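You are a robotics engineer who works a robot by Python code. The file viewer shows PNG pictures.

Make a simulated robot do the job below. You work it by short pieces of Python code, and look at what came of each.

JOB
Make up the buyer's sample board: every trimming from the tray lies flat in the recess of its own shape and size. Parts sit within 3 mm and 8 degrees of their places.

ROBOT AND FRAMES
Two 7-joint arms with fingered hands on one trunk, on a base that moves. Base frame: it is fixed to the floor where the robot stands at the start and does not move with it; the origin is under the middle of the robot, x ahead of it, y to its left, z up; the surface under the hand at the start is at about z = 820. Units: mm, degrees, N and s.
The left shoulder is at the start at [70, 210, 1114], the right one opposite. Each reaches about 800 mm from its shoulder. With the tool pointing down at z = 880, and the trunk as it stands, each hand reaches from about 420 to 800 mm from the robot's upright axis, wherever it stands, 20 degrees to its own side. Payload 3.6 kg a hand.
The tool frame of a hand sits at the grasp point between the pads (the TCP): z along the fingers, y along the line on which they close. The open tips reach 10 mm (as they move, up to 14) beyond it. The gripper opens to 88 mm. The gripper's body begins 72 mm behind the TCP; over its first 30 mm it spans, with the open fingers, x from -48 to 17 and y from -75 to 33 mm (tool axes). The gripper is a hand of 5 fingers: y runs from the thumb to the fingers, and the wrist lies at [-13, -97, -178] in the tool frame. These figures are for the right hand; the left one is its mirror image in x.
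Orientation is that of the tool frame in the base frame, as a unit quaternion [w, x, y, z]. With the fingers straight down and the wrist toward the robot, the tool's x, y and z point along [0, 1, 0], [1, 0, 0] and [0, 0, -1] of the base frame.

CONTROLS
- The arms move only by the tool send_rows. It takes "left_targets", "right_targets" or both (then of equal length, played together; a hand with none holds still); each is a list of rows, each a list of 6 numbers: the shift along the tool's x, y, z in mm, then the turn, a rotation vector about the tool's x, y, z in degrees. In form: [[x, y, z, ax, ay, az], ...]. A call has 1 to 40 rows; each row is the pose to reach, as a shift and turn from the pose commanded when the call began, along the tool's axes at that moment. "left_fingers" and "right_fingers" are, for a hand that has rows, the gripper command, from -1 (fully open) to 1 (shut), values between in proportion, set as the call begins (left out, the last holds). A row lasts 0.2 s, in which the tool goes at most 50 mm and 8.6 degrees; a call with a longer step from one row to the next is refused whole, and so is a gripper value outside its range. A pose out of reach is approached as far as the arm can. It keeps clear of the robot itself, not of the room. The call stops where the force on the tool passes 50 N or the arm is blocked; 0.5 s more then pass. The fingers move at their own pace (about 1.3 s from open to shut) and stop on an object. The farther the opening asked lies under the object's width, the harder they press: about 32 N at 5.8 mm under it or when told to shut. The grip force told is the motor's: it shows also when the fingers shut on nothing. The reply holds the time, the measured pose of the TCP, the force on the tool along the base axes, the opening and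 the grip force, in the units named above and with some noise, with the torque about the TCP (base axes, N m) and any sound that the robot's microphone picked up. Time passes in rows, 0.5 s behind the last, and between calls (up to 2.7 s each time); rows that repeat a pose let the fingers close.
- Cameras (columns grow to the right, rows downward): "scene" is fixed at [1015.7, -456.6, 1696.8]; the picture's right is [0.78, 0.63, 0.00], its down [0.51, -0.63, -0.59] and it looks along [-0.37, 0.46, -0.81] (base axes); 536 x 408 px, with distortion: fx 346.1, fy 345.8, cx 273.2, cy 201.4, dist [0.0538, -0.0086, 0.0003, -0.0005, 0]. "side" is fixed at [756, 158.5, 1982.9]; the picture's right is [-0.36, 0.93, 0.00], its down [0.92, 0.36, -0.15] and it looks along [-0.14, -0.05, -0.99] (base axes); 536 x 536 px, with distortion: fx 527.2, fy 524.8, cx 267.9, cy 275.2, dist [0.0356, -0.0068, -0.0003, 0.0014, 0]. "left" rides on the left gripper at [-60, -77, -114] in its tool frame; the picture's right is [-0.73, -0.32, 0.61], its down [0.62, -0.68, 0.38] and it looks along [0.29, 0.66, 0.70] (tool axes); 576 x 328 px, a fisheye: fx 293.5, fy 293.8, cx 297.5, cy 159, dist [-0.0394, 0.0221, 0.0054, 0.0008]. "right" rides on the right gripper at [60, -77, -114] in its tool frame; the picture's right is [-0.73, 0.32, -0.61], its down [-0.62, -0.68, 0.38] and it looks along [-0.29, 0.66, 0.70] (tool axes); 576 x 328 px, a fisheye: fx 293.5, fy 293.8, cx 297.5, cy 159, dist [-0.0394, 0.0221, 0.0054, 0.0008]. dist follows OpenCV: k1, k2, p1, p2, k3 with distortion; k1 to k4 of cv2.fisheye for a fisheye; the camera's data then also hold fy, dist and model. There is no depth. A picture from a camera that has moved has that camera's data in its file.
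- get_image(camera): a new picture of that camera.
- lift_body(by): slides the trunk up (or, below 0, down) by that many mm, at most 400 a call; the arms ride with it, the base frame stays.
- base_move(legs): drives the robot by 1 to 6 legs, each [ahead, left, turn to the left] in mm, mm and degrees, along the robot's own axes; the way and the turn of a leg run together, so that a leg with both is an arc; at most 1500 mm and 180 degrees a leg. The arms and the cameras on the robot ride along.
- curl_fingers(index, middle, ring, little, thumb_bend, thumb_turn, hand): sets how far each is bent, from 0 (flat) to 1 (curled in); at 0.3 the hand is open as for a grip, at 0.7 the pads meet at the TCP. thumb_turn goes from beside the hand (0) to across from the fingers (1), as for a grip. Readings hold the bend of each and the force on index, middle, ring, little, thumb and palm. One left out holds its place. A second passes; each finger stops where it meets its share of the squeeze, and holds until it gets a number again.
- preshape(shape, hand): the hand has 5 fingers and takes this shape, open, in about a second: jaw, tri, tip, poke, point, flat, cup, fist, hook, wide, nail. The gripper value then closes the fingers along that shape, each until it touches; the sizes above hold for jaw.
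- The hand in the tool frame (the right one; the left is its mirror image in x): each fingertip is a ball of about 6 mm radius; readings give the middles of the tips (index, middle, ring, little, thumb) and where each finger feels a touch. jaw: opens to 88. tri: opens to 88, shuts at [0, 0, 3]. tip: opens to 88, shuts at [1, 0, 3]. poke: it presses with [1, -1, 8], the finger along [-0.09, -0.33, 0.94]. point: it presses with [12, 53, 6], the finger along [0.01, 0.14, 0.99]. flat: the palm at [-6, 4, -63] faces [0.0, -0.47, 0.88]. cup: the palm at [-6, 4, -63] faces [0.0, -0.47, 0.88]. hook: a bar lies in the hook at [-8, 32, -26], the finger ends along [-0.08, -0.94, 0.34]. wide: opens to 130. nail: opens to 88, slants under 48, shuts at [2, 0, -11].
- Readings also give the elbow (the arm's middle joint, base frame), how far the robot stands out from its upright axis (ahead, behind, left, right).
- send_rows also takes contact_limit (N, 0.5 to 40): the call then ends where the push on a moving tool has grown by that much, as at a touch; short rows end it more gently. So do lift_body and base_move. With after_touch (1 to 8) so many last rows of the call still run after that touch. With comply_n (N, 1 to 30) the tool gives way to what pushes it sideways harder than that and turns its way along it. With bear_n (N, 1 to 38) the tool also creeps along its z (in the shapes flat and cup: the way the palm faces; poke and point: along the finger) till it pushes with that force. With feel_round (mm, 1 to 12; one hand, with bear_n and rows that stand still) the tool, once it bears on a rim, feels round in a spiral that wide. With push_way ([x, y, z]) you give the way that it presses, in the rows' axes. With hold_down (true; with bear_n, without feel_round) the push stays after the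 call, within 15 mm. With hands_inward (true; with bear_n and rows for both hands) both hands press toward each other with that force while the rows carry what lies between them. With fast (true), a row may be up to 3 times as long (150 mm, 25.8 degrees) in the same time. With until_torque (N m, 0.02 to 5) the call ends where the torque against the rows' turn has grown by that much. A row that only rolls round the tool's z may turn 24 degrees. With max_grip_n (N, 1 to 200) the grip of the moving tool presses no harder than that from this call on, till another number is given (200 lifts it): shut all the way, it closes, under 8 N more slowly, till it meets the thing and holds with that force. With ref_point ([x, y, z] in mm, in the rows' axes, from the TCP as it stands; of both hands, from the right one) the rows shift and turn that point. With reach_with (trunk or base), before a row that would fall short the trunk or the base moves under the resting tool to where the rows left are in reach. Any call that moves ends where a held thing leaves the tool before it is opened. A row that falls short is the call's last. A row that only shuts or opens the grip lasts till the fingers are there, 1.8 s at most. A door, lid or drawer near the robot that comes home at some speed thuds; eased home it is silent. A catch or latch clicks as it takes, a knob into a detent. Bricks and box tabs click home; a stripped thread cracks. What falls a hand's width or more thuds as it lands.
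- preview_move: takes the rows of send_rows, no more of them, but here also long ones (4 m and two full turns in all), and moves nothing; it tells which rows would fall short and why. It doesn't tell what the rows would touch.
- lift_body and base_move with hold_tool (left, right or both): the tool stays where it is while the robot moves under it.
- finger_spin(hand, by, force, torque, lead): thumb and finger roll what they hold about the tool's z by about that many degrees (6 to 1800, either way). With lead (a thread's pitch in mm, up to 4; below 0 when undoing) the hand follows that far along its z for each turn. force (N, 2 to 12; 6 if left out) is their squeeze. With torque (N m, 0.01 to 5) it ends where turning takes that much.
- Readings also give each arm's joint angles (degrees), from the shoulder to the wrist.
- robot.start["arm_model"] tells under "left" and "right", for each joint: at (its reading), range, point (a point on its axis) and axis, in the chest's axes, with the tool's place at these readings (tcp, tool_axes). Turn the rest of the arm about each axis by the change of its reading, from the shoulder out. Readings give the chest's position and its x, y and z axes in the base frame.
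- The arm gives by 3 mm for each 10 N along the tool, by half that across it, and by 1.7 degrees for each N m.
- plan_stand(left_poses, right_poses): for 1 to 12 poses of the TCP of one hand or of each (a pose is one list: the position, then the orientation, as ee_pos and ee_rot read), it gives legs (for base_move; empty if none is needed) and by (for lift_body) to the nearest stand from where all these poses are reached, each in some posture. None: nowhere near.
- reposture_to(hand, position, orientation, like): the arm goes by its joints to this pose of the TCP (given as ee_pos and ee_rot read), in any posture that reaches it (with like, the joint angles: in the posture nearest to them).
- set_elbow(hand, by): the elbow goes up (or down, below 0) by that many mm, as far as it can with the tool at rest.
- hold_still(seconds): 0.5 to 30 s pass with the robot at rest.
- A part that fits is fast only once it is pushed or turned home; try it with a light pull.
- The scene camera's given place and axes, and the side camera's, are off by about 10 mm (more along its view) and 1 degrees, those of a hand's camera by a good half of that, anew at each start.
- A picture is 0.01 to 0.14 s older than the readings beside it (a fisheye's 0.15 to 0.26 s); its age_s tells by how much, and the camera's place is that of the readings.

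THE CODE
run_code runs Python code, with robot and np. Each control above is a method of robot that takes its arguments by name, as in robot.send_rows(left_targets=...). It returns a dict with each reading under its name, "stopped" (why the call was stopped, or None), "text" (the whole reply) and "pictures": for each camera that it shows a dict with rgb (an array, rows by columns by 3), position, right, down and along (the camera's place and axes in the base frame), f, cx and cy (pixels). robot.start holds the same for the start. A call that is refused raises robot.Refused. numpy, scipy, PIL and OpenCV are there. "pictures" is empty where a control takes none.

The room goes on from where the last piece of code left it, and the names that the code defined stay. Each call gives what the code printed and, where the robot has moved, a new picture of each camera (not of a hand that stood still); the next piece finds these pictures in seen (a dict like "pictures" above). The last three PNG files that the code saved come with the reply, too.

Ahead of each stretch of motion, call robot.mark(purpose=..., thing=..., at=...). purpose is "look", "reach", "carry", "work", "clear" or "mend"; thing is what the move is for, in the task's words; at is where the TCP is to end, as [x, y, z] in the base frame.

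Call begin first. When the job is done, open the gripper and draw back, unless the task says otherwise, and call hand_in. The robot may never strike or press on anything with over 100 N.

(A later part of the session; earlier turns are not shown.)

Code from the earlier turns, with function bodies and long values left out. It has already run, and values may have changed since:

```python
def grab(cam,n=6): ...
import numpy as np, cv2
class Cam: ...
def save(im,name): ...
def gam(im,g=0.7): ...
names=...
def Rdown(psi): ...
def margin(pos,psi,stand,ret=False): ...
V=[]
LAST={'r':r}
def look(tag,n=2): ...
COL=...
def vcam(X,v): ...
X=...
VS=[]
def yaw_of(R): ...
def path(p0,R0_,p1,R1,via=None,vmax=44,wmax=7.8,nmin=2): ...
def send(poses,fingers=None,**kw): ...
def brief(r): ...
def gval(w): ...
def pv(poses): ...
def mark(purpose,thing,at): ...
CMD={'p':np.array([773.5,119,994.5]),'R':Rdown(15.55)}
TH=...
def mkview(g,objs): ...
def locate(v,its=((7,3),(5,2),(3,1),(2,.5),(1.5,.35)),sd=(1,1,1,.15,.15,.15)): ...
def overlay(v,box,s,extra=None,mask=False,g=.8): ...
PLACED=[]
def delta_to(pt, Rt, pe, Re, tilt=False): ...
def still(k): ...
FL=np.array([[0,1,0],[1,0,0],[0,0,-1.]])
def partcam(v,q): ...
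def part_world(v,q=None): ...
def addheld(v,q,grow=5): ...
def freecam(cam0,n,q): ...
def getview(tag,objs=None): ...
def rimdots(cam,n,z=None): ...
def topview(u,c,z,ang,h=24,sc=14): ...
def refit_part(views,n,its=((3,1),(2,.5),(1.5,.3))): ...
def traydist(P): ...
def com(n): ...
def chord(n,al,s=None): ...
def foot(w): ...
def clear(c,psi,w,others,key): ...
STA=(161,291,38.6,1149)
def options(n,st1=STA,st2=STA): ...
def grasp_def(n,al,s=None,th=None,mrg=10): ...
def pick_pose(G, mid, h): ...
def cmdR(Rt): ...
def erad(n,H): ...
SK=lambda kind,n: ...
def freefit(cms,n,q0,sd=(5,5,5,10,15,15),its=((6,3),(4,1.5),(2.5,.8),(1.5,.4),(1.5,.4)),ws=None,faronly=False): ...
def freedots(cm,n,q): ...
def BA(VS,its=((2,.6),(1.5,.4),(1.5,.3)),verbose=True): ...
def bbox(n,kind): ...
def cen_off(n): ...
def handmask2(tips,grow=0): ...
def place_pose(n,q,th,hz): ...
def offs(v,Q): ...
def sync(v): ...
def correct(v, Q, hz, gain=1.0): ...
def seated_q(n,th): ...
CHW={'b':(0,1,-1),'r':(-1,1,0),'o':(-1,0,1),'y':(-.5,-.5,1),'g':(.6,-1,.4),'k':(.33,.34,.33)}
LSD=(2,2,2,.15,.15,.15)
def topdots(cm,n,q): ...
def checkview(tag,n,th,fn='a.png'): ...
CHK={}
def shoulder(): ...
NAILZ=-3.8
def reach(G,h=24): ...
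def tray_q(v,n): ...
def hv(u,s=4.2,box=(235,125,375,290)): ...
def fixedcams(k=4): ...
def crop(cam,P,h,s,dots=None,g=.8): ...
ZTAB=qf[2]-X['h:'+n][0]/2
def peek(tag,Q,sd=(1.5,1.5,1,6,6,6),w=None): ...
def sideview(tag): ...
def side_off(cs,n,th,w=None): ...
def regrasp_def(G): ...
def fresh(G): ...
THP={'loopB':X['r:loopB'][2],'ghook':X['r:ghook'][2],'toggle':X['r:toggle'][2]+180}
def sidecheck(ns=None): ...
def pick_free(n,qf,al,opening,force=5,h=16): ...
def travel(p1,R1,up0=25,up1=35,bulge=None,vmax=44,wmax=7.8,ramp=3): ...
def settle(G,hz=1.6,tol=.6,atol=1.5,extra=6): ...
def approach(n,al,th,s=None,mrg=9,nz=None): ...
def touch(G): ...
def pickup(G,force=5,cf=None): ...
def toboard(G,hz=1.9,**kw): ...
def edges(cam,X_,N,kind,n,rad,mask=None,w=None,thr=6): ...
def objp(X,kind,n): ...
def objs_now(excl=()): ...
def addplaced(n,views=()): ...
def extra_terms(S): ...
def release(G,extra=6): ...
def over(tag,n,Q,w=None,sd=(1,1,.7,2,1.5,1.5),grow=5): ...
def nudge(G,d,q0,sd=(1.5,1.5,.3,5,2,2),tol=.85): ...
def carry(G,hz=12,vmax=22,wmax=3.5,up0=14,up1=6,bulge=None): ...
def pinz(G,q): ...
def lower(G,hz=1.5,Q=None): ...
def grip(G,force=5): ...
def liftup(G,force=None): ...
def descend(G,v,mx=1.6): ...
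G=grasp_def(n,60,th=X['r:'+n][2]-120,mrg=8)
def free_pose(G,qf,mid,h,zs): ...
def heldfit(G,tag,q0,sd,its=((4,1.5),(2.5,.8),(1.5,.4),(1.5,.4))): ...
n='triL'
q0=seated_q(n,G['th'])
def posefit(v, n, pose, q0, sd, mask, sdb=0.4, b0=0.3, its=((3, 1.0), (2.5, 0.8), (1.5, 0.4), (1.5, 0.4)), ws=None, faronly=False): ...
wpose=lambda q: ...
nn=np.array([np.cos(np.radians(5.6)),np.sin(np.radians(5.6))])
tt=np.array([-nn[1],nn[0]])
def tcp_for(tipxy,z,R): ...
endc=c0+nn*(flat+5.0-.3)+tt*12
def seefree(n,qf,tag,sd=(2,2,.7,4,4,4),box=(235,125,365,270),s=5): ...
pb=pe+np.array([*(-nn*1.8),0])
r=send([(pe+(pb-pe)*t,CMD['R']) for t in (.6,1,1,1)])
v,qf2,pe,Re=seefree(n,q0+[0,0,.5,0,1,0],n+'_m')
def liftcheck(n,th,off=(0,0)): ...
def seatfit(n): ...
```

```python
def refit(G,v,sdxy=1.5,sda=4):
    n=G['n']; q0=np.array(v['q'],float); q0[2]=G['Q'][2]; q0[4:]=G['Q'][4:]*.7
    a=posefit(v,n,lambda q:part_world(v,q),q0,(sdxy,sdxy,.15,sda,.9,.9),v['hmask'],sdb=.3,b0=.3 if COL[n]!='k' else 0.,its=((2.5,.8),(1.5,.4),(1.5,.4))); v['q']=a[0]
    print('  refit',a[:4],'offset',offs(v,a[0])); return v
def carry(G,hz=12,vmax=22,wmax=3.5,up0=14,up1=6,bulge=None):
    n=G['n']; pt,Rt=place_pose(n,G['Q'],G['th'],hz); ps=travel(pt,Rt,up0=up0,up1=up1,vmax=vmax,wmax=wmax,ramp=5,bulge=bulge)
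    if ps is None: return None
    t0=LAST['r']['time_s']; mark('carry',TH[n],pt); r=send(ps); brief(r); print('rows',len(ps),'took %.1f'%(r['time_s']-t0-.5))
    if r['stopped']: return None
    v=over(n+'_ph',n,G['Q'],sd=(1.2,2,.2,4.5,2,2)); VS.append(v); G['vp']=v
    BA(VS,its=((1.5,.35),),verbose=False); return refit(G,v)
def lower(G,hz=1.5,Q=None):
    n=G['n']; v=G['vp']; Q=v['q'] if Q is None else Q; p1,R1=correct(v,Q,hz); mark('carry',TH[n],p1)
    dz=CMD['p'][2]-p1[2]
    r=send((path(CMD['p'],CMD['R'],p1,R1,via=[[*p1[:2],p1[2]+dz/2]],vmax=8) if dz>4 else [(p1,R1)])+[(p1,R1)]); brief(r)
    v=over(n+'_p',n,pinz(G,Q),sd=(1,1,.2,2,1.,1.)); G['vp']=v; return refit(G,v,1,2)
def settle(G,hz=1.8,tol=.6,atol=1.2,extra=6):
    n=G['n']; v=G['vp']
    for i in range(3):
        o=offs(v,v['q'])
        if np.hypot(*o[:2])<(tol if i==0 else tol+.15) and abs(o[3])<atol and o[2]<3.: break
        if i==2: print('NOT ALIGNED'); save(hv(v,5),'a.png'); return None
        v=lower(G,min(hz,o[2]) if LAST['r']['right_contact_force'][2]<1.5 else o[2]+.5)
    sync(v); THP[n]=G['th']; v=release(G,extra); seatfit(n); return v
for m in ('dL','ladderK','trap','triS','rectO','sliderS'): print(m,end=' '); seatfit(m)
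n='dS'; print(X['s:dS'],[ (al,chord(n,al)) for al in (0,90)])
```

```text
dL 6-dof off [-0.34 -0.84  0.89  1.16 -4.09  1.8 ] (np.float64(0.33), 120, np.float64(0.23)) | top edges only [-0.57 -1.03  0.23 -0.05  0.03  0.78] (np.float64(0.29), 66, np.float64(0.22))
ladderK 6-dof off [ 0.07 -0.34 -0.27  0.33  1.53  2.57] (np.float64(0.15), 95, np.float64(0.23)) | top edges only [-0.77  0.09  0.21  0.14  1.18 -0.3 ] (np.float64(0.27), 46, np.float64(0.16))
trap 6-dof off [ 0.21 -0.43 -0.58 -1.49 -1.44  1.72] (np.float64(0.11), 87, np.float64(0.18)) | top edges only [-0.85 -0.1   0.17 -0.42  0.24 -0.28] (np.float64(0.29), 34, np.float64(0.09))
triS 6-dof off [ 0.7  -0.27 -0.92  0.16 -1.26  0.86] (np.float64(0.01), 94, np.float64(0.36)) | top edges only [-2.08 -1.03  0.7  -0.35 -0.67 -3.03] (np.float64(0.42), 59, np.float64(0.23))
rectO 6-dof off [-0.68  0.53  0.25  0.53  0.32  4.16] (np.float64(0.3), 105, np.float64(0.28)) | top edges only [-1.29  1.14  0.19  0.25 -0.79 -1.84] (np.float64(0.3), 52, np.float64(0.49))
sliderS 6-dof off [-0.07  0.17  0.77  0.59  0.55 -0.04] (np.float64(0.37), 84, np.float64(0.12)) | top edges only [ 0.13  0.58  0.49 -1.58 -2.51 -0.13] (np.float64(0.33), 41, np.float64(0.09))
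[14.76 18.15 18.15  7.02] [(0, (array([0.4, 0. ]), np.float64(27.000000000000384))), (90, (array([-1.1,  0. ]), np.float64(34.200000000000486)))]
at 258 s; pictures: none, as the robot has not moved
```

```python
print(com('dS'),X['p:dS'])
for sx in range(-10,10,2): print(sx,chord('dS',90,(sx,0)))
```

```text
[-1.1  0. ] [ 879.67 -109.   -109.88]
-10 (array([-10.,   0.]), np.float64(33.00000000000047))
-8 (array([-8.,  0.]), np.float64(34.40000000000049))
-6 (array([-6.,  0.]), np.float64(34.60000000000049))
-4 (array([-4.,  0.]), np.float64(34.60000000000049))
-2 (array([-2.,  0.]), np.float64(34.40000000000049))
0 (array([0., 0.]), np.float64(33.80000000000048))
2 (array([2., 0.]), np.float64(32.800000000000466))
4 (array([4., 0.]), np.float64(31.200000000000443))
6 (array([6., 0.]), np.float64(29.000000000000412))
8 (array([8., 0.]), np.float64(26.00000000000037))
at 258 s; pictures: none, as the robot has not moved
```

```python
n='dS'
G,v=approach(n,90,X['r:'+n][2],s=(-4.2,0))
if v is not None: save(G['im'],'a.png')
```

```text
w 34.6 psi -20 -> 96 tray [] board []
t 262.8 stop None pos [878.6, -105.3, 845.5] yaw -19.8 F [-0.2, -1.0, -0.6] w 43.7 g 0.1 ff [0.1, 0.1, 0.1, 0.0, 0.1, 0.0] tips [0.0, 28.0, -10.9] [0.8, -27.9, -11.9] q [ 103.  103. -124.   72.   66.  -39.   44.]
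    right joints allow a turn about the tool's z of : [90.0, -10.0]
loc (317, np.float64(0.2)) [-1.33 -1.29 -0.07 -0.07  0.12  0.01] hand off by [-2.52 -0.6   1.2 ]
H [7.82 0.82] w 34.6
at 263 s; pictures: scene, right, side, a.png
```

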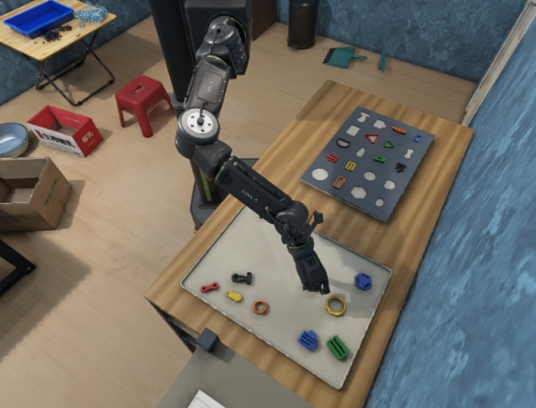

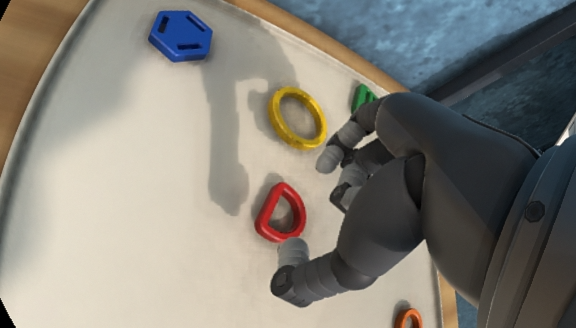

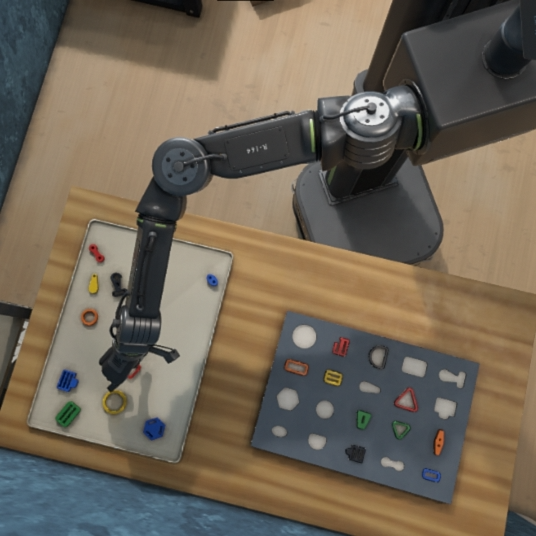

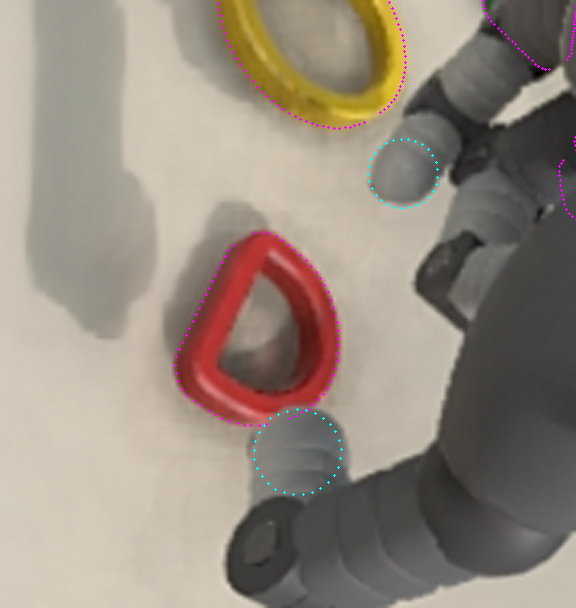

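```python
def touch(G,mx=1.3):
    v=descend(G,G['vh'],mx); save(np.hstack([G['im'],overlay(v,(200,110,380,300),3.2)]),'a.png'); return v
v=touch(G)
```

```text
t 264.9 stop None pos [880.9, -104.8, 820.0] yaw -20.4 F [-0.7, -1.2, 1.9] w 43.9 g 0.1 ff [1.6, 0.1, 0.0, 0.0, 1.1, 0.1] tips [0.0, 28.0, -10.9] [0.8, -27.9, -11.9] q [  98.   99. -127.   68.   70.  -32.   48.]
    left_mean force : [0.24, 0.07, -0.07]
    right_mean force : [0.17, 0.1, 0.57]
    right_touch : [[3.7, 25.7, -4.2], None, None, None, [-1.6, -24.7, -3.6]]
    right joints allow a turn about the tool's z of : [80.0, -10.0]
loc (239, np.float64(0.23)) hand off by (ahead,left,z) [-0.25  0.36 -4.88] yaw -0.4
at 265 s; pictures: scene, right, side, a.png
```

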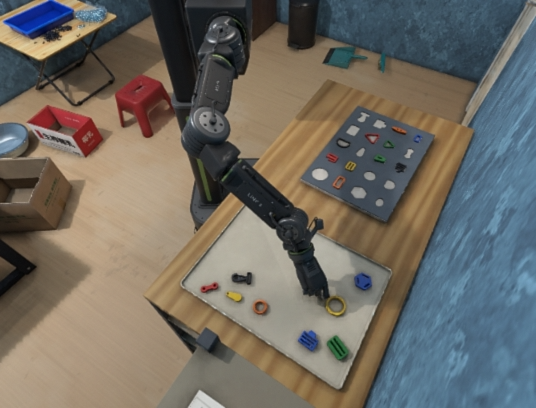

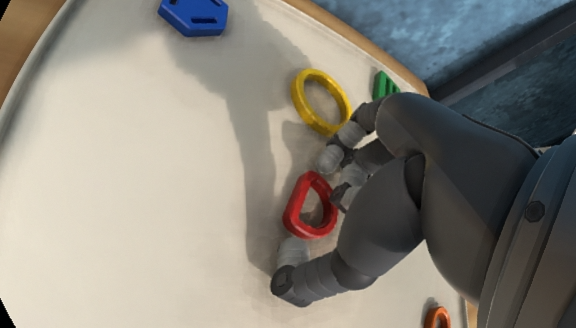

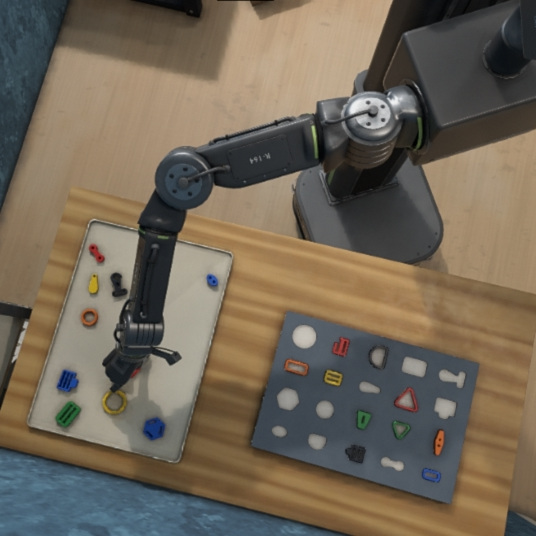

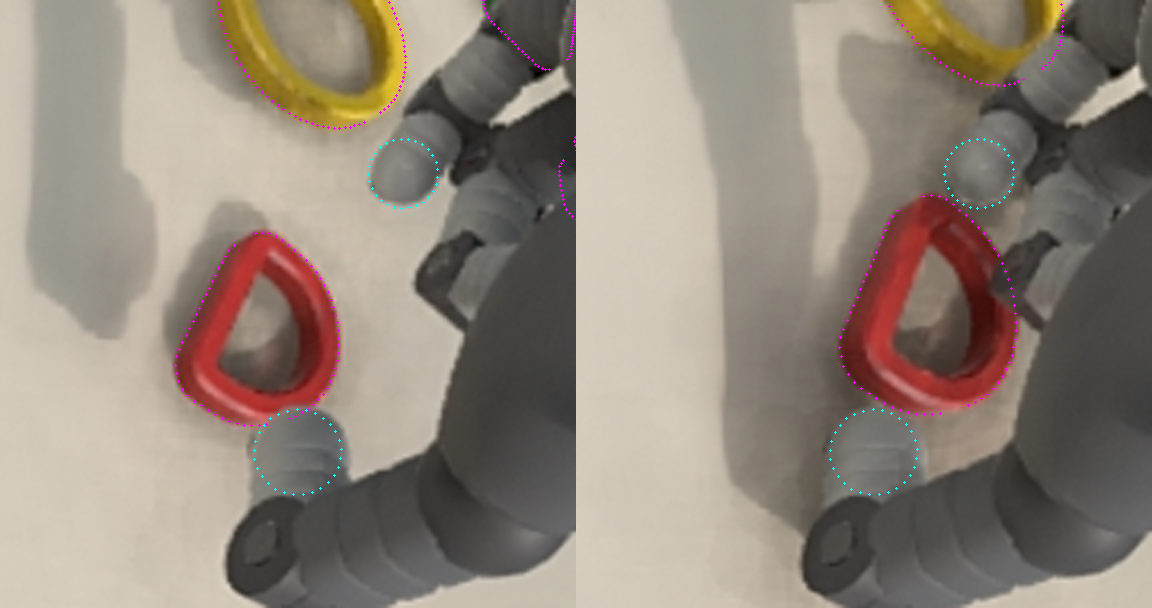

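```python
ok=pickup(G,4,3.5); print(ok)
```

```text
t 265.7 stop None pos [880.8, -104.9, 819.5] yaw -20.4 F [0.4, 0.1, 2.4] w 34.6 g 4.3 ff [3.9, 0.0, 0.0, 0.1, 1.4, 0.0] tips [1.7, 20.7, -11.0] [0.8, -24.4, -11.8] q [  97.   99. -127.   68.   70.  -31.   49.]
    right_touch : [[4.0, 17.8, -6.5], None, None, None, [0.3, -18.0, -11.4]]
    right joints allow a turn about the tool's z of : [80.0, -10.0]
part width 34.6
before [  0.46  -3.32   9.25 -89.55   0.     0.  ] 
held   [  0.02  -3.14   9.24 -89.22   0.08  -0.12] (38, np.float64(0.1)) H [7.86 0.82]
t 266.8 stop None pos [881.1, -104.7, 840.7] yaw -20.4 F [-1.2, -0.2, 0.5] w 30.8 g 3.3 ff [4.3, 0.1, 0.0, 0.0, 4.2, 0.1] tips [1.5, 21.1, -10.4] [0.7, -21.9, -11.3] q [  98.  101. -122.   70.   69.  -36.   46.]
    right_touch : [[0.5, 17.0, -11.6], None, None, None, [1.3, -17.9, -12.0]]
    right joints allow a turn about the tool's z of : [90.0, -10.0]
lifted [ -0.13  -2.9    9.23 -89.99   0.19   1.35] (37, np.float64(0.16))
True
at 267 s; pictures: scene, right, side, a.png
```

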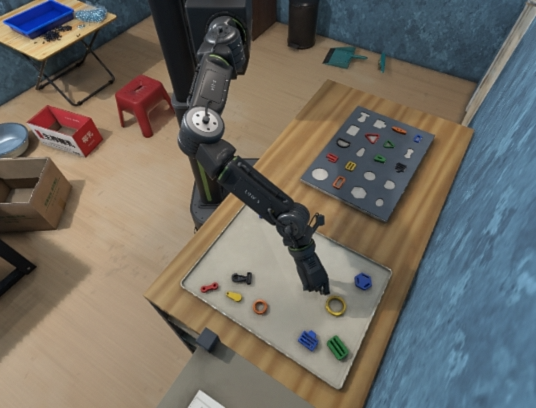

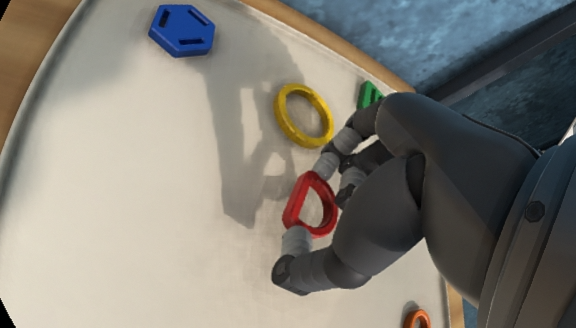

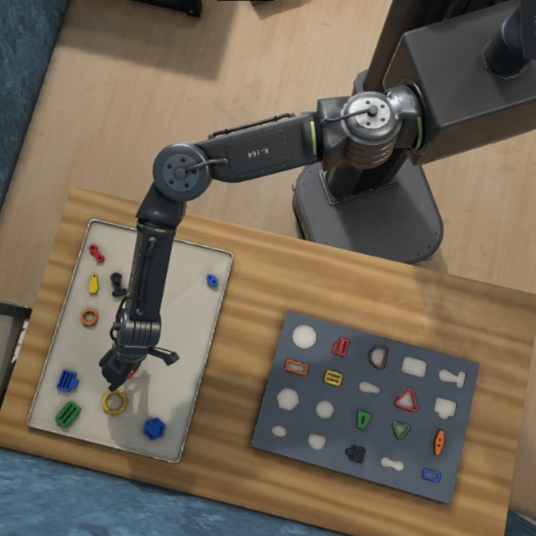

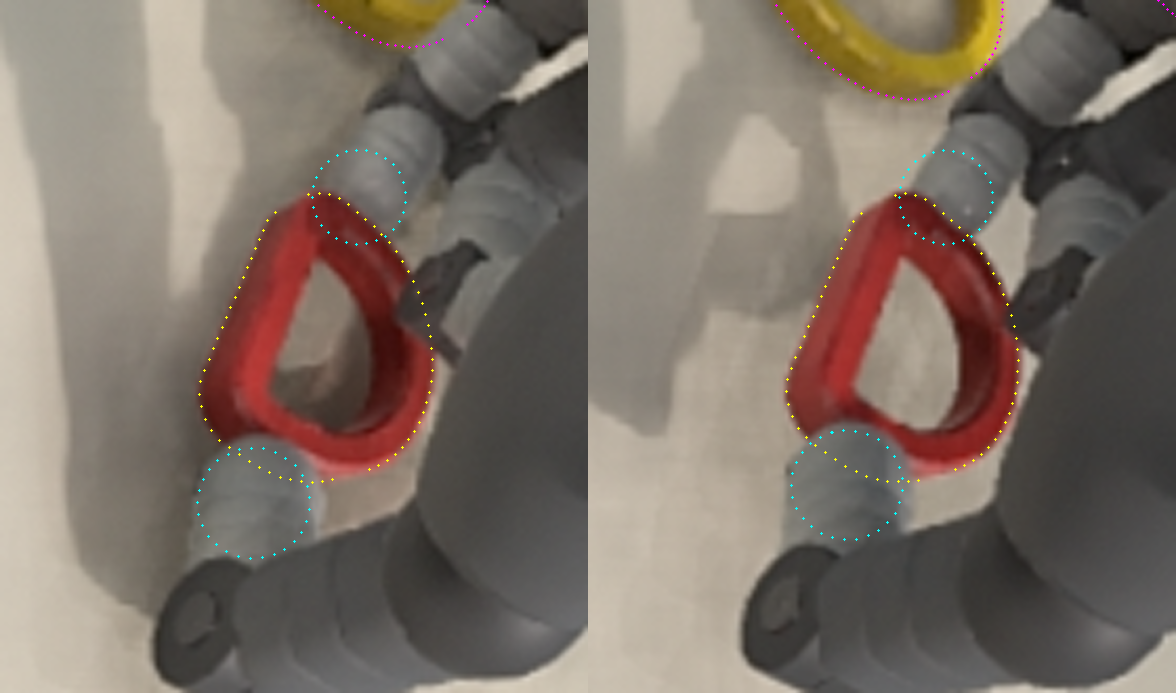

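```python
v=toboard(G,hz=2.2,wmax=3.6)
```

```text
t 272.0 stop stopped in row 25 (right hand): the held thing left the tool; the commanded pose is now the measured one pos [879.7, 155.0, 851.4] yaw 52.2 F [-0.7, 0.4, -1.1] w 17.6 g 0.0 ff [0.1, 0.0, 0.1, 0.1, 0.1, 0.0] tips [2.3, 13.4, -9.5] [2.3, -15.2, -10.6] q [  95.   86. -118.   77.  121.  -35.  -40.]
    right joints allow a turn about the tool's z of : [10.0, -50.0]
    stopped in row 25 (right hand) : the held thing left the tool; the commanded pose is now the measured one
rows 38 took 4.7
at 272 s; pictures: scene, right, side
```

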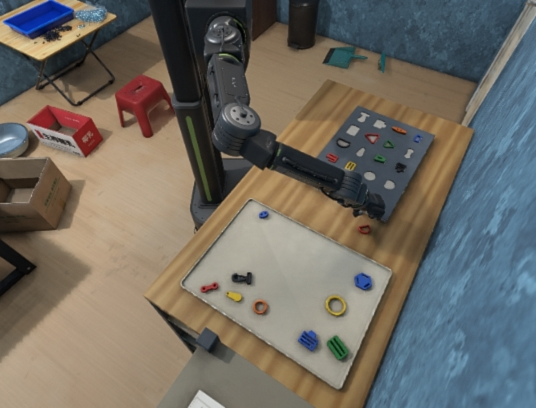

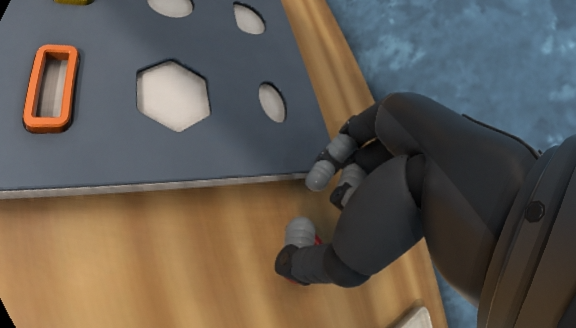

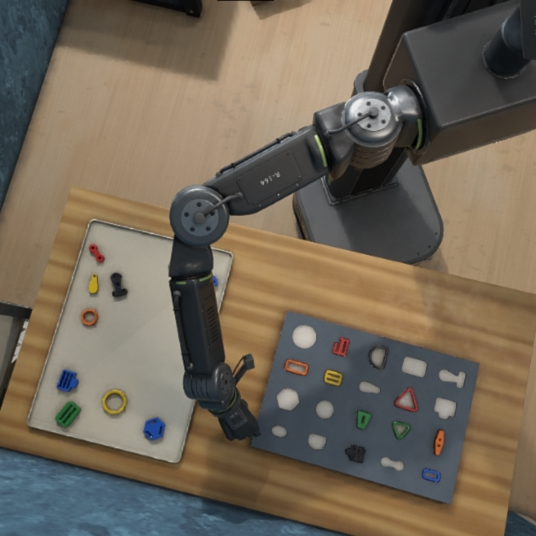

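```python
n='dS'
g=look('dS_d%d'%len(V),3); v=mkview(g,objs_now()); print(locate(v,sd=LSD)); ch=vcam(X,v); pe,Re=sync(v); CMD['R']=Re.copy(); print(pe,yaw_of(Re),Re[:,2])
sc=grab('scene',12)
a=cv2.resize(sc['rgb'][205:255,340:390].astype(np.uint8),None,fx=12,fy=12,interpolation=cv2.INTER_CUBIC)
b=cv2.resize(gam(v['rgb'],.7)[190:290,260:360],None,fx=6,fy=6,interpolation=cv2.INTER_CUBIC)
save(np.hstack([a,b]),'a.png')
```

```text
(294, np.float64(0.2))
[878.22 153.58 850.07] 52.136396930925585 [ 0.  0. -1.]
at 273 s; pictures: a.png
```

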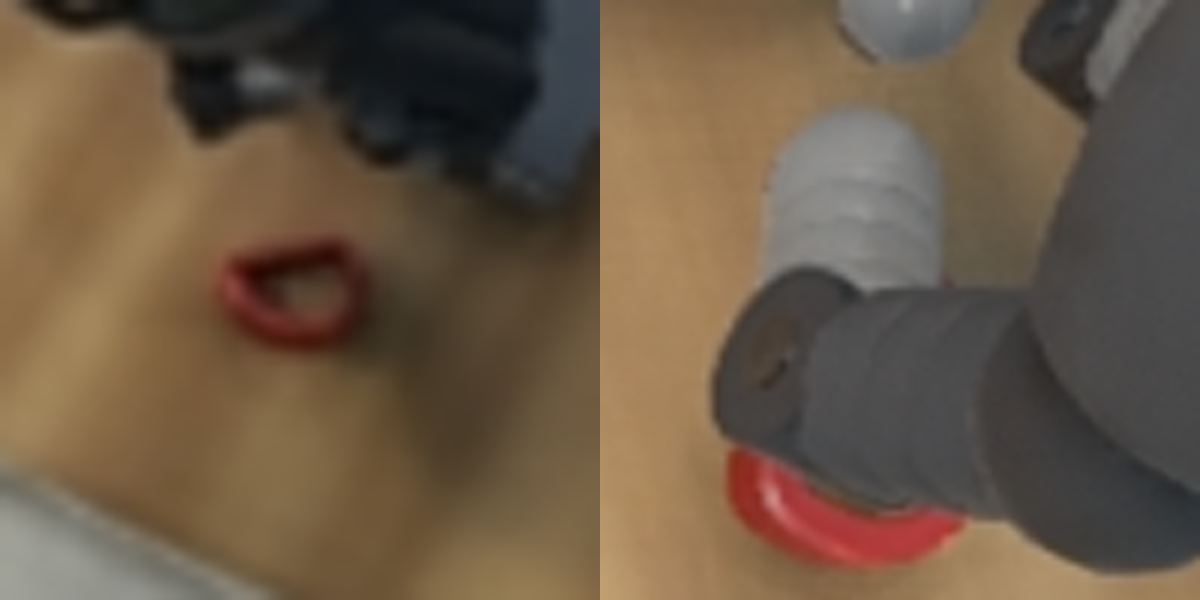

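```python
cs=Cam(sc,X['v:scene0']); H=X['h:dS'][0]
P=cs.hit(np.array([[340+292/12-.5,205+290/12-.5]]),ZTAB+H/2+1)[0]; A=cs.hit(np.array([[340+235/12-.5,205+262/12-.5],[340+345/12-.5,205+243/12-.5]]),ZTAB+H)
d=A[1]-A[0]; a0=np.degrees(np.arctan2(d[1],d[0]))-90; print(P,a0)
qq=freefit([(cs,None)],n,[P[0],P[1],ZTAB+H/2,a0,0,0],sd=(4,4,.2,15,.1,.1),ws=CHW['r']); print(qq)
qq=freefit([(cs,None),(ch,v['mask'])],n,qq[0],sd=(3,3,.2,10,.1,.1),ws=CHW['r']); print(qq); qf=qq[0]
save(np.hstack([crop(cs,qf[:3],25,12,freedots(cs,n,qf)),crop(ch,qf[:3],50,6,freedots(ch,n,qf))]),'a.png')
for al in (0,90):
    for nm,pos,psi in (('pick',qf[:2],qf[3]+al),('place',X['r:dS'][:2],5.5+al)):
        print(al,nm,round(psi),margin(np.array([*pos,825.]),psi,STA) if 'margin' in globals() else '')
```

```text
[896.52 126.4  824.83] -39.8412640422835
(array([898.08, 127.78, 823.83, -37.43,   0.  ,  -0.  ]), array([0.54, 0.82, 0.2 , 7.53, 0.1 , 0.1 ]), 30, np.float64(0.16))
(array([898.46, 127.69, 823.88, -33.52,  -0.  ,   0.  ]), array([0.3 , 0.46, 0.19, 3.34, 0.1 , 0.1 ]), 46, np.float64(0.22))
0 pick -34 19.75757681084039
0 place 6 31.272918247989537
90 pick 56 36.50695835700469
90 place 96 21.274447982361522
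at 273 s; pictures: a.png
```

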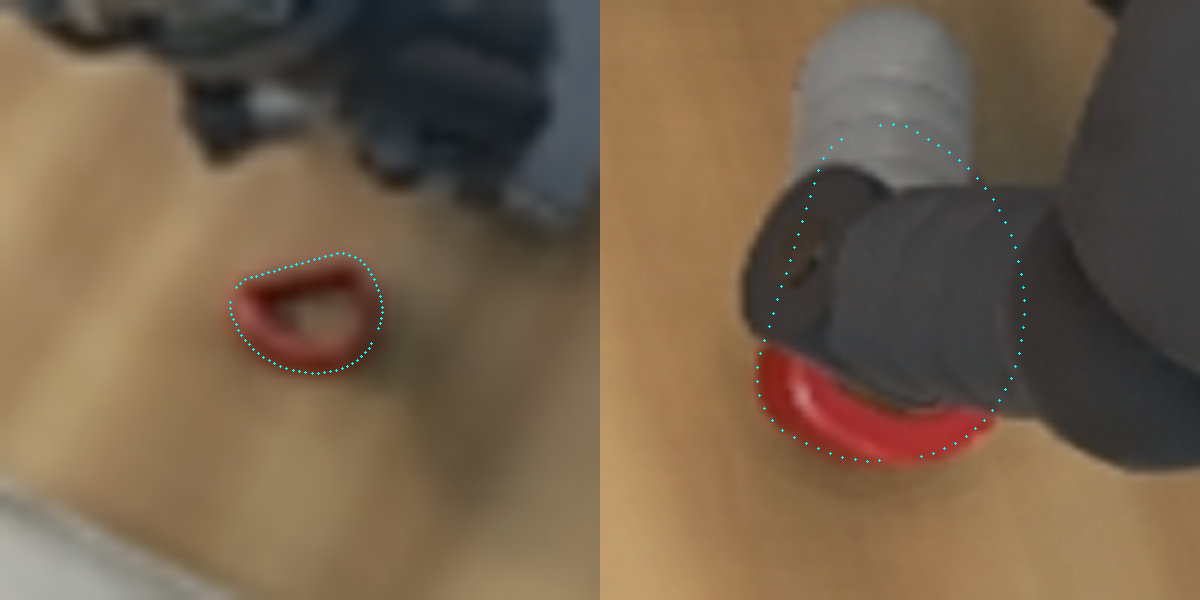

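```python
G=grasp_def(n,90,s=(-4.5,0),th=X['r:'+n][2],mrg=9); G['s']=(-4.5,0); print(cen_off(n),G)
def hover_free(G,qf,zs,h=17,mx=1.3,vmax=12):
    n=G['n']; pt,Rt=free_pose(G,qf,[mx,0,NAILZ],h,zs); mark('mend',TH[n],pt)
    ps=path(CMD['p'],CMD['R'],pt,Rt,via=[[*pt[:2],max(CMD['p'][2],pt[2])]],vmax=vmax,nmin=4)+[(pt,Rt)]; print(len(ps),pv(ps)[:60])
    r=send(ps,gval(G['open']),max_grip_n=200); brief(r)
    g=look(n+'_mh%d'%len(V),2); v=mkview(g,objs_now()); print(locate(v,sd=LSD)); ch=vcam(X,v); pe,Re=sync(v); print('hand off',pe-pt)
    a=posefit(v,n,wpose,qf,(3,3,.2,6,.1,.1),v['mask'],b0=0.1,its=((5,2),(3,1),(2.5,.8),(1.5,.4),(1.5,.4))); print(a[:4]); qf=a[0]
    save(overlay(v,(220,130,370,300),4.5,extra=[(freedots(ch,n,qf),(255,255,0))],g=.65),'a.png'); return v,qf
v,qf=hover_free(G,qf,ZTAB)
```

```text
[-0.02  0.  ] {'n': 'dS', 'al': 90, 'cc': array([-4.5,  0. ]), 'w': np.float64(34.60000000000049), 'open': np.float64(43.60000000000049), 'th': np.float64(5.511759838315223), 's': (-4.5, 0)}
7 every row is in reach
t 274.2 stop None pos [896.5, 130.6, 834.2] yaw 56.5 F [0.1, 0.2, 0.0] w 42.5 g 0.1 ff [0.0, 0.0, 0.1, 0.1, 0.0, 0.0] tips [0.1, 27.8, -10.7] [0.4, -28.2, -11.4] q [  87.   81. -116.   64.  138.  -39.  -61.]
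    right joints allow a turn about the tool's z of : [10.0, -30.0]
(147, np.float64(0.16))
hand off [ 0.27 -0.16  0.98]
(array([899.42, 127.  , 823.9 , -38.4 ,   0.01,  -0.01]), np.float64(0.08), 89, np.float64(0.11))
at 274 s; pictures: scene, right, side, a.png
```

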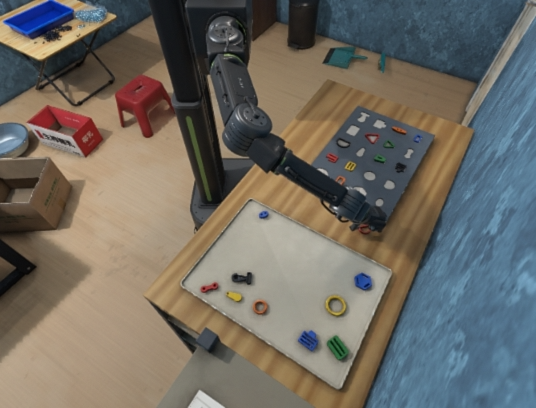

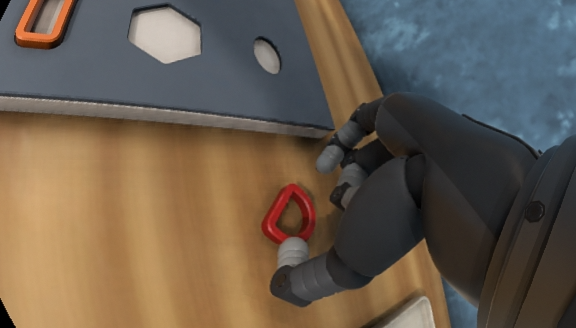

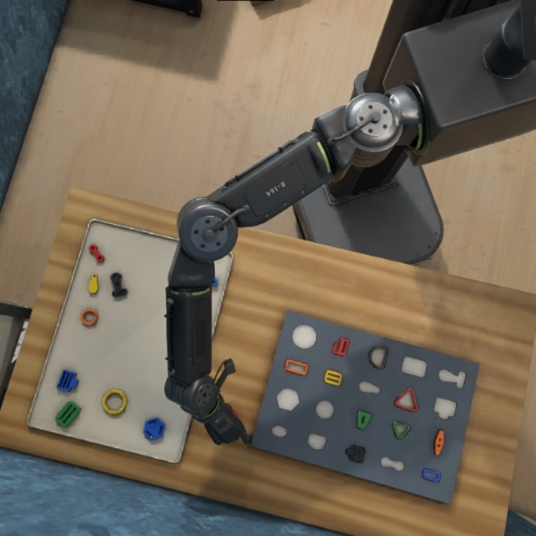

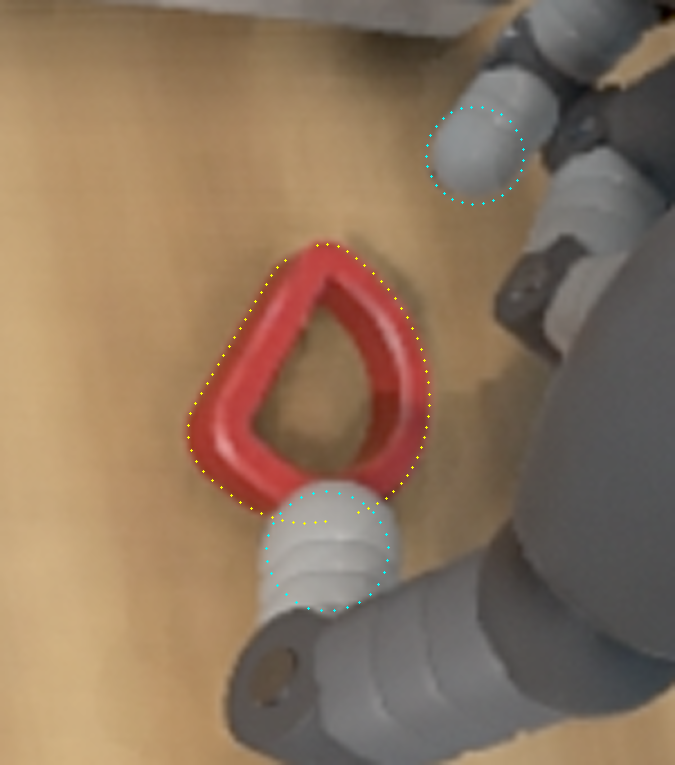

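```python
print([ (m,round(erad(m,X['h:'+m][0]),2)) for m in names])
def grab_free(G,v,qf,zs,mx=1.3,force=5):
    n=G['n']; pe,Re=sync(v); pt,Rt=free_pose(G,qf,[mx,0,NAILZ],.2,zs); p1,R1=delta_to(pt,Rt,pe,Re); mark('mend',TH[n],pt)
    r=send(path(CMD['p'],CMD['R'],p1,R1,via=[[*p1[:2],p1[2]+9]],vmax=10)); r=send(still(4),bear_n=3); brief(r)
    r=send(still(3),1.0,bear_n=3,max_grip_n=force); brief(r)
    g=look(n+'_c%d'%len(V),2); v=mkview(g,objs_now()); v['held']=n
    Rw=Rdown(qf[3]+G['al']); q0=np.r_[FL@Rw.T@(qf[:3]-pt)+[0,0,.9],-G['al'],0,0]
    addheld(v,q0,8); l=locate(v,sd=LSD); pe,Re=sync(v); q0[2]=qf[2]-pe[2]
    a=posefit(v,n,lambda q:part_world(v,q),q0,(3,2,.3,6,1,1),v['hmask'],b0=.1,its=((5,2),(3,1),(2.5,.8),(1.5,.4),(1.5,.4))); v['q']=a[0]; print('held',l,a[:4],'tcp',pe); G['vc']=v; return v
v=grab_free(G,v,qf,ZTAB)
v2=liftup(G); save(np.hstack([hv(v),hv(v2)]),'a.png')
```

```text
[('hex', 1.04), ('ringL', 1.86), ('sliderL', 1.05), ('ladderB', 0.88), ('toggle', 0.9), ('dS', 1.57), ('trap', 1.45), ('triL', 1.54), ('sliderS', 0.91), ('ringS', 1.76), ('loopB', 1.01), ('ghook', 0.9), ('triS', 1.55), ('snap', 0.83), ('pull', 0.98), ('bone', 1.19), ('rectO', 2.31), ('dL', 1.39), ('ladderK', 0.94), ('oval', 1.26)]
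t 276.1 stop None pos [897.3, 130.3, 815.7] yaw 51.7 F [-0.1, 0.4, 2.7] w 42.9 g 0.0 ff [1.6, 0.1, 0.0, 0.0, 1.1, 0.1] tips [0.1, 27.8, -10.7] [0.4, -28.2, -11.4] q [  84.   80. -117.   65.  140.  -34.  -57.]
    left_mean force : [0.18, -0.06, 0.05]
    right_mean force : [0.09, -0.08, 1.64]
    right_touch : [[2.7, 25.8, -3.6], None, None, None, [-2.9, -23.2, -3.9]]
    right joints allow a turn about the tool's z of : [10.0, -40.0]
t 277.3 stop None pos [898.2, 129.2, 816.8] yaw 51.7 F [1.2, -0.3, 2.0] w 31.6 g 4.9 ff [4.5, 0.0, 0.0, 0.1, 3.2, 0.0] tips [0.6, 20.6, -11.6] [0.5, -23.4, -12.0] q [  84.   80. -117.   65.  140.  -34.  -58.]
    left_mean force : [0.03, 0.07, -0.05]
    right_mean force : [0.51, 0.57, 2.62]
    right_touch : [[2.5, 17.8, -9.2], None, None, None, [0.2, -17.5, -11.8]]
    right joints allow a turn about the tool's z of : [10.0, -40.0]
held (106, np.float64(0.15)) (array([ -0.63,  -3.27,   8.91, -89.47,  -0.16,  -0.21]), np.float64(0.18), 37, np.float64(0.14)) tcp [896.91 129.   815.  ]
t 278.5 stop None pos [897.4, 129.8, 837.6] yaw 51.7 F [-0.6, -0.5, 0.0] w 30.1 g 5.0 ff [5.4, 0.0, 0.0, 0.0, 5.5, 0.1] tips [1.5, 21.1, -11.2] [0.9, -22.7, -11.7] q [  88.   83. -116.   67.  133.  -36.  -52.]
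    right_touch : [[1.9, 17.8, -10.6], None, None, None, [0.3, -18.3, -11.3]]
    right joints allow a turn about the tool's z of : [10.0, -40.0]
lifted [  0.09  -2.55   8.93 -90.44  -0.71   0.02] (38, np.float64(0.1))
at 278 s; pictures: scene, right, side, a.png
```

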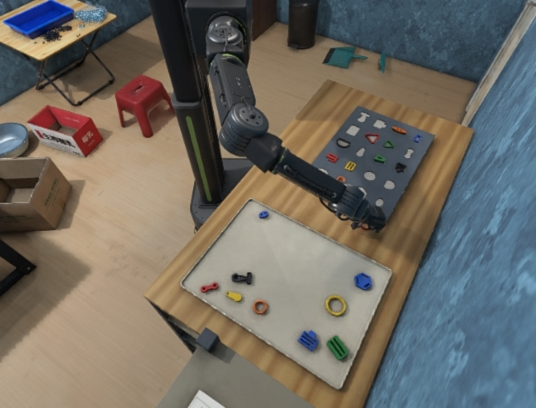

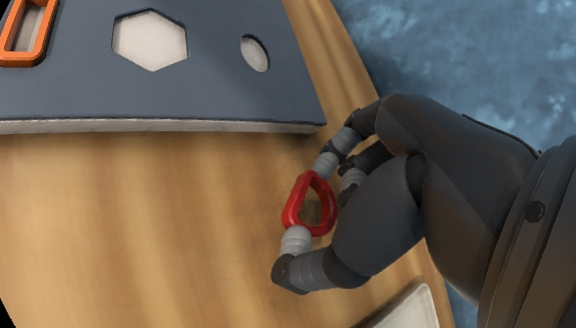

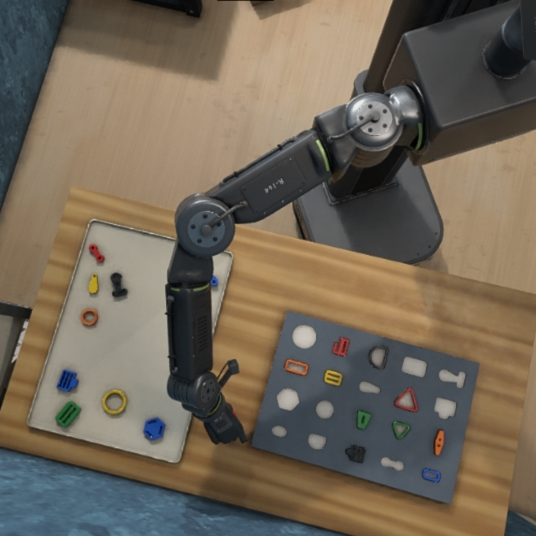

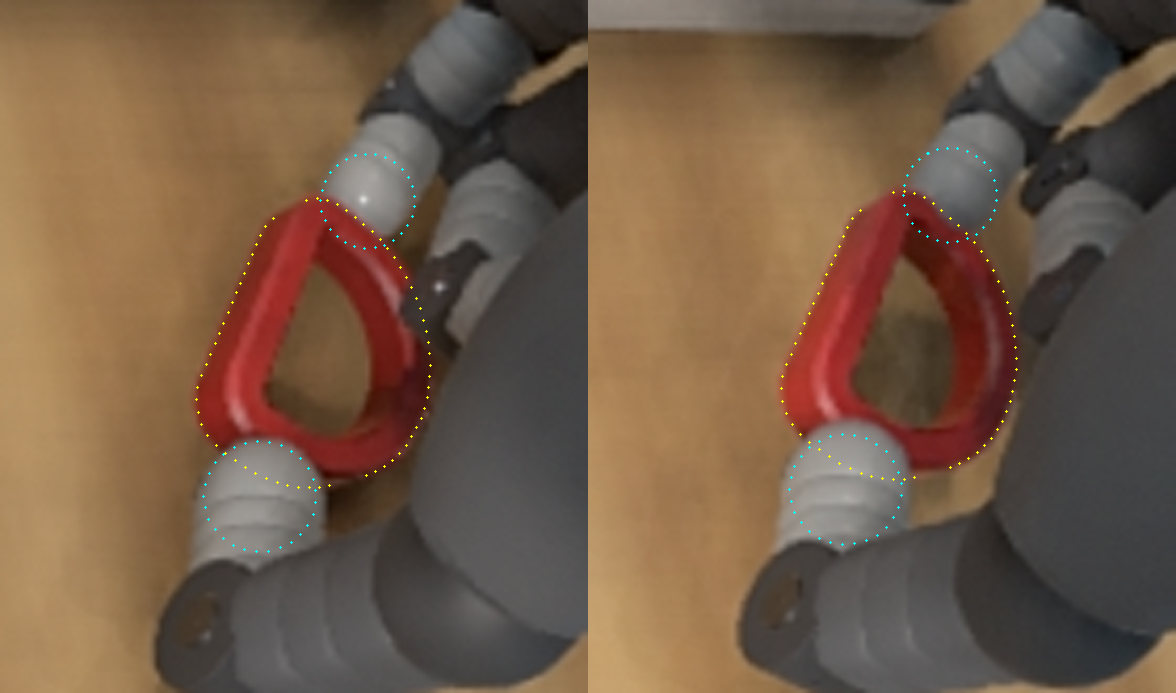

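```python
v=toboard(G,hz=2.2,vmax=18,wmax=3.5,up0=10,up1=4)
```

```text
t 282.3 stop None pos [876.9, 311.0, 844.7] yaw 95.8 F [0.8, -0.3, -0.4] w 30.1 g 5.0 ff [5.5, 0.0, 0.2, 0.1, 5.4, 0.1] tips [1.5, 21.1, -11.2] [0.9, -22.7, -11.7] q [  82.   58. -106.   51.  141.  -59.  -83.]
    right_touch : [[2.1, 17.5, -10.7], None, None, None, [0.4, -18.0, -10.9]]
    right joints allow a turn about the tool's z of : [40.0, -20.0]
rows 19 took 3.3
loc (463, np.float64(0.19)) inhand [  0.05  -2.61   8.94 -89.7   -0.58   0.35] (39, np.float64(0.15)) offset (x,y,height,turn) [ 0.89 -0.66 12.41  0.27]
  refit (array([  0.3 ,  -2.82,   8.93, -89.79,  -0.54,   0.17]), np.float64(0.27), 37, np.float64(0.12)) offset [ 1.1  -0.36 12.34  0.21]
t 283.4 stop None pos [875.0, 310.5, 833.8] yaw 96.0 F [-0.7, -0.9, 0.1] w 30.1 g 4.6 ff [5.4, 0.1, 0.0, 0.0, 5.4, 0.0] tips [1.5, 21.1, -11.2] [0.9, -22.7, -11.7] q [  81.   57. -106.   50.  142.  -58.  -84.]
    right_touch : [[2.5, 17.3, -10.8], None, None, None, [0.5, -18.3, -11.6]]
    right joints allow a turn about the tool's z of : [40.0, -20.0]
loc (381, np.float64(0.18)) inhand [  0.1   -2.57   8.92 -90.12  -0.52   0.02] (38, np.float64(0.16)) offset (x,y,height,turn) [-0.43  0.66  2.3   0.37]
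  refit (array([  0.35,  -2.86,   8.95, -90.16,  -0.56,  -0.3 ]), np.float64(0.43), 39, np.float64(0.16)) offset [-0.16  0.93  2.32  0.32]
at 283 s; pictures: scene, right, side, a.png
```

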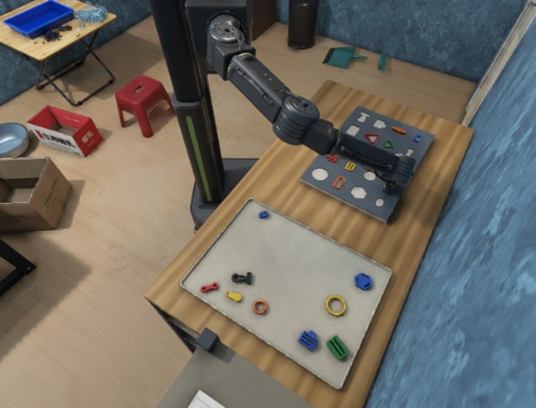

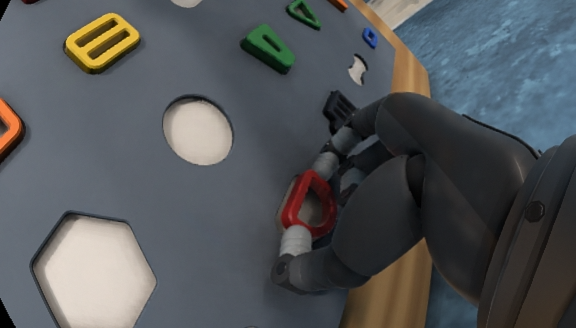

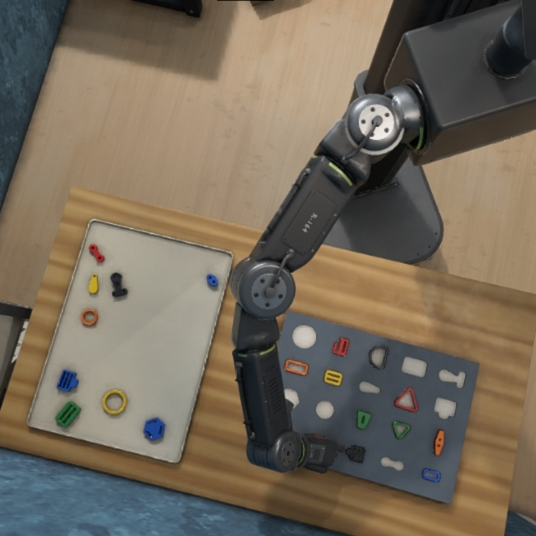

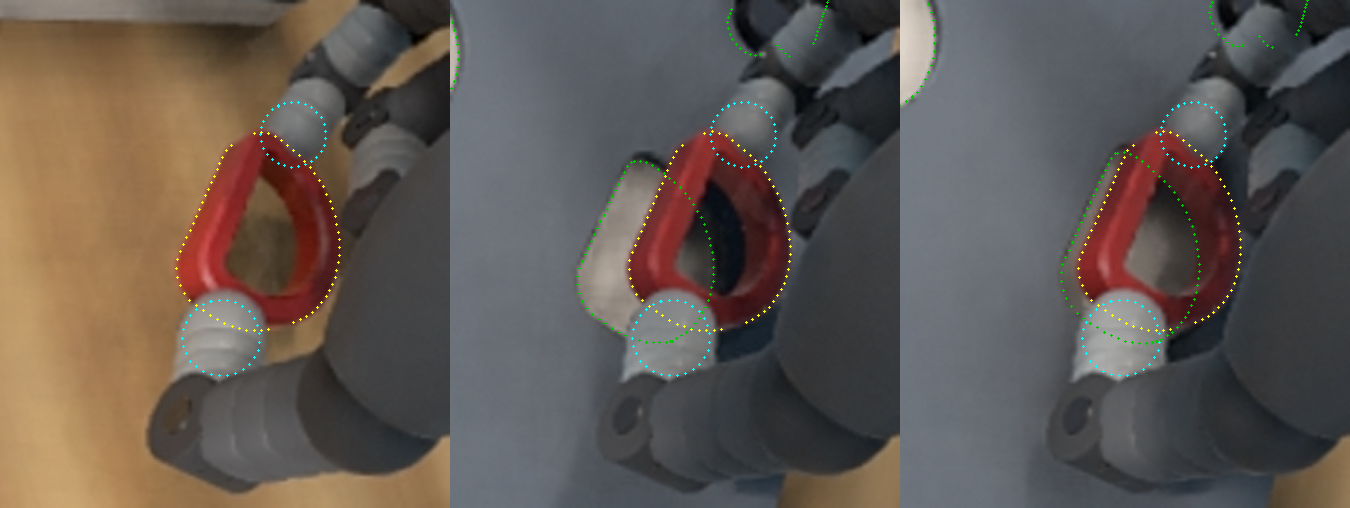

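```python
v=settle(G)
```

```text
t 283.9 stop None pos [875.2, 310.5, 834.0] yaw 95.5 F [-0.2, -0.2, -0.2] w 30.1 g 5.2 ff [5.4, 0.0, 0.0, 0.0, 5.5, 0.1] tips [1.5, 21.1, -11.2] [0.9, -22.7, -11.7] q [  81.   57. -106.   51.  142.  -58.  -84.]
    right_touch : [[2.1, 17.8, -10.8], None, None, None, [0.8, -17.9, -10.3]]
    right joints allow a turn about the tool's z of : [40.0, -20.0]
loc (378, np.float64(0.17)) inhand [  0.14  -2.58   8.92 -90.06  -0.56  -0.37] (38, np.float64(0.14)) offset (x,y,height,turn) [-0.16  0.57  1.53  0.28]
  refit (array([  0.35,  -2.83,   8.94, -90.13,  -0.57,  -0.46]), np.float64(0.38), 39, np.float64(0.13)) offset [0.07 0.81 1.55 0.21]
t 284.3 stop None pos [875.7, 310.0, 833.9] yaw 95.5 F [0.0, 0.6, -0.1] w 30.1 g 5.0 ff [5.4, 0.1, 0.0, 0.1, 5.4, 0.0] tips [1.5, 21.1, -11.2] [0.9, -22.7, -11.7] q [  81.   57. -106.   50.  142.  -58.  -84.]
    right_touch : [[2.2, 16.6, -11.3], None, None, None, [0.9, -18.0, -11.4]]
    right joints allow a turn about the tool's z of : [40.0, -20.0]
loc (375, np.float64(0.18)) inhand [  0.09  -2.58   8.92 -89.97  -0.55  -0.43] (38, np.float64(0.12)) offset (x,y,height,turn) [-0.31 -0.43  1.48  0.01]
  refit (array([  0.13,  -2.87,   8.94, -90.28,  -0.39,   0.14]), np.float64(0.45), 38, np.float64(0.14)) offset [-0.03 -0.36  1.5  -0.3 ]
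t 286.7 stop None pos [875.8, 308.7, 857.1] yaw 95.5 F [0.0, -0.4, 1.3] w 40.2 g 0.1 ff [0.0, 0.0, 0.1, 0.0, 0.1, 0.0] tips [1.4, 26.2, -10.5] [0.2, -26.6, -10.2] q [  84.   59. -106.   54.  139.  -59.  -80.]
    right joints allow a turn about the tool's z of : [40.0, -20.0]
if seated: offset [-0.61 -0.6 ] turn 2.7 (41, np.float64(0.2)) loc (511, np.float64(0.21)) (on the rim it would seem shifted by [1.07 1.67] )
6-dof off [-0.25 -0.53  0.09 -1.3  -3.72  1.05] (np.float64(0.24), 86, np.float64(0.17)) | top edges only [-0.8  -0.65  0.41  1.86 -3.37 -0.84] (np.float64(0.33), 42, np.float64(0.2))
at 287 s; pictures: scene, right, side, a.png
```

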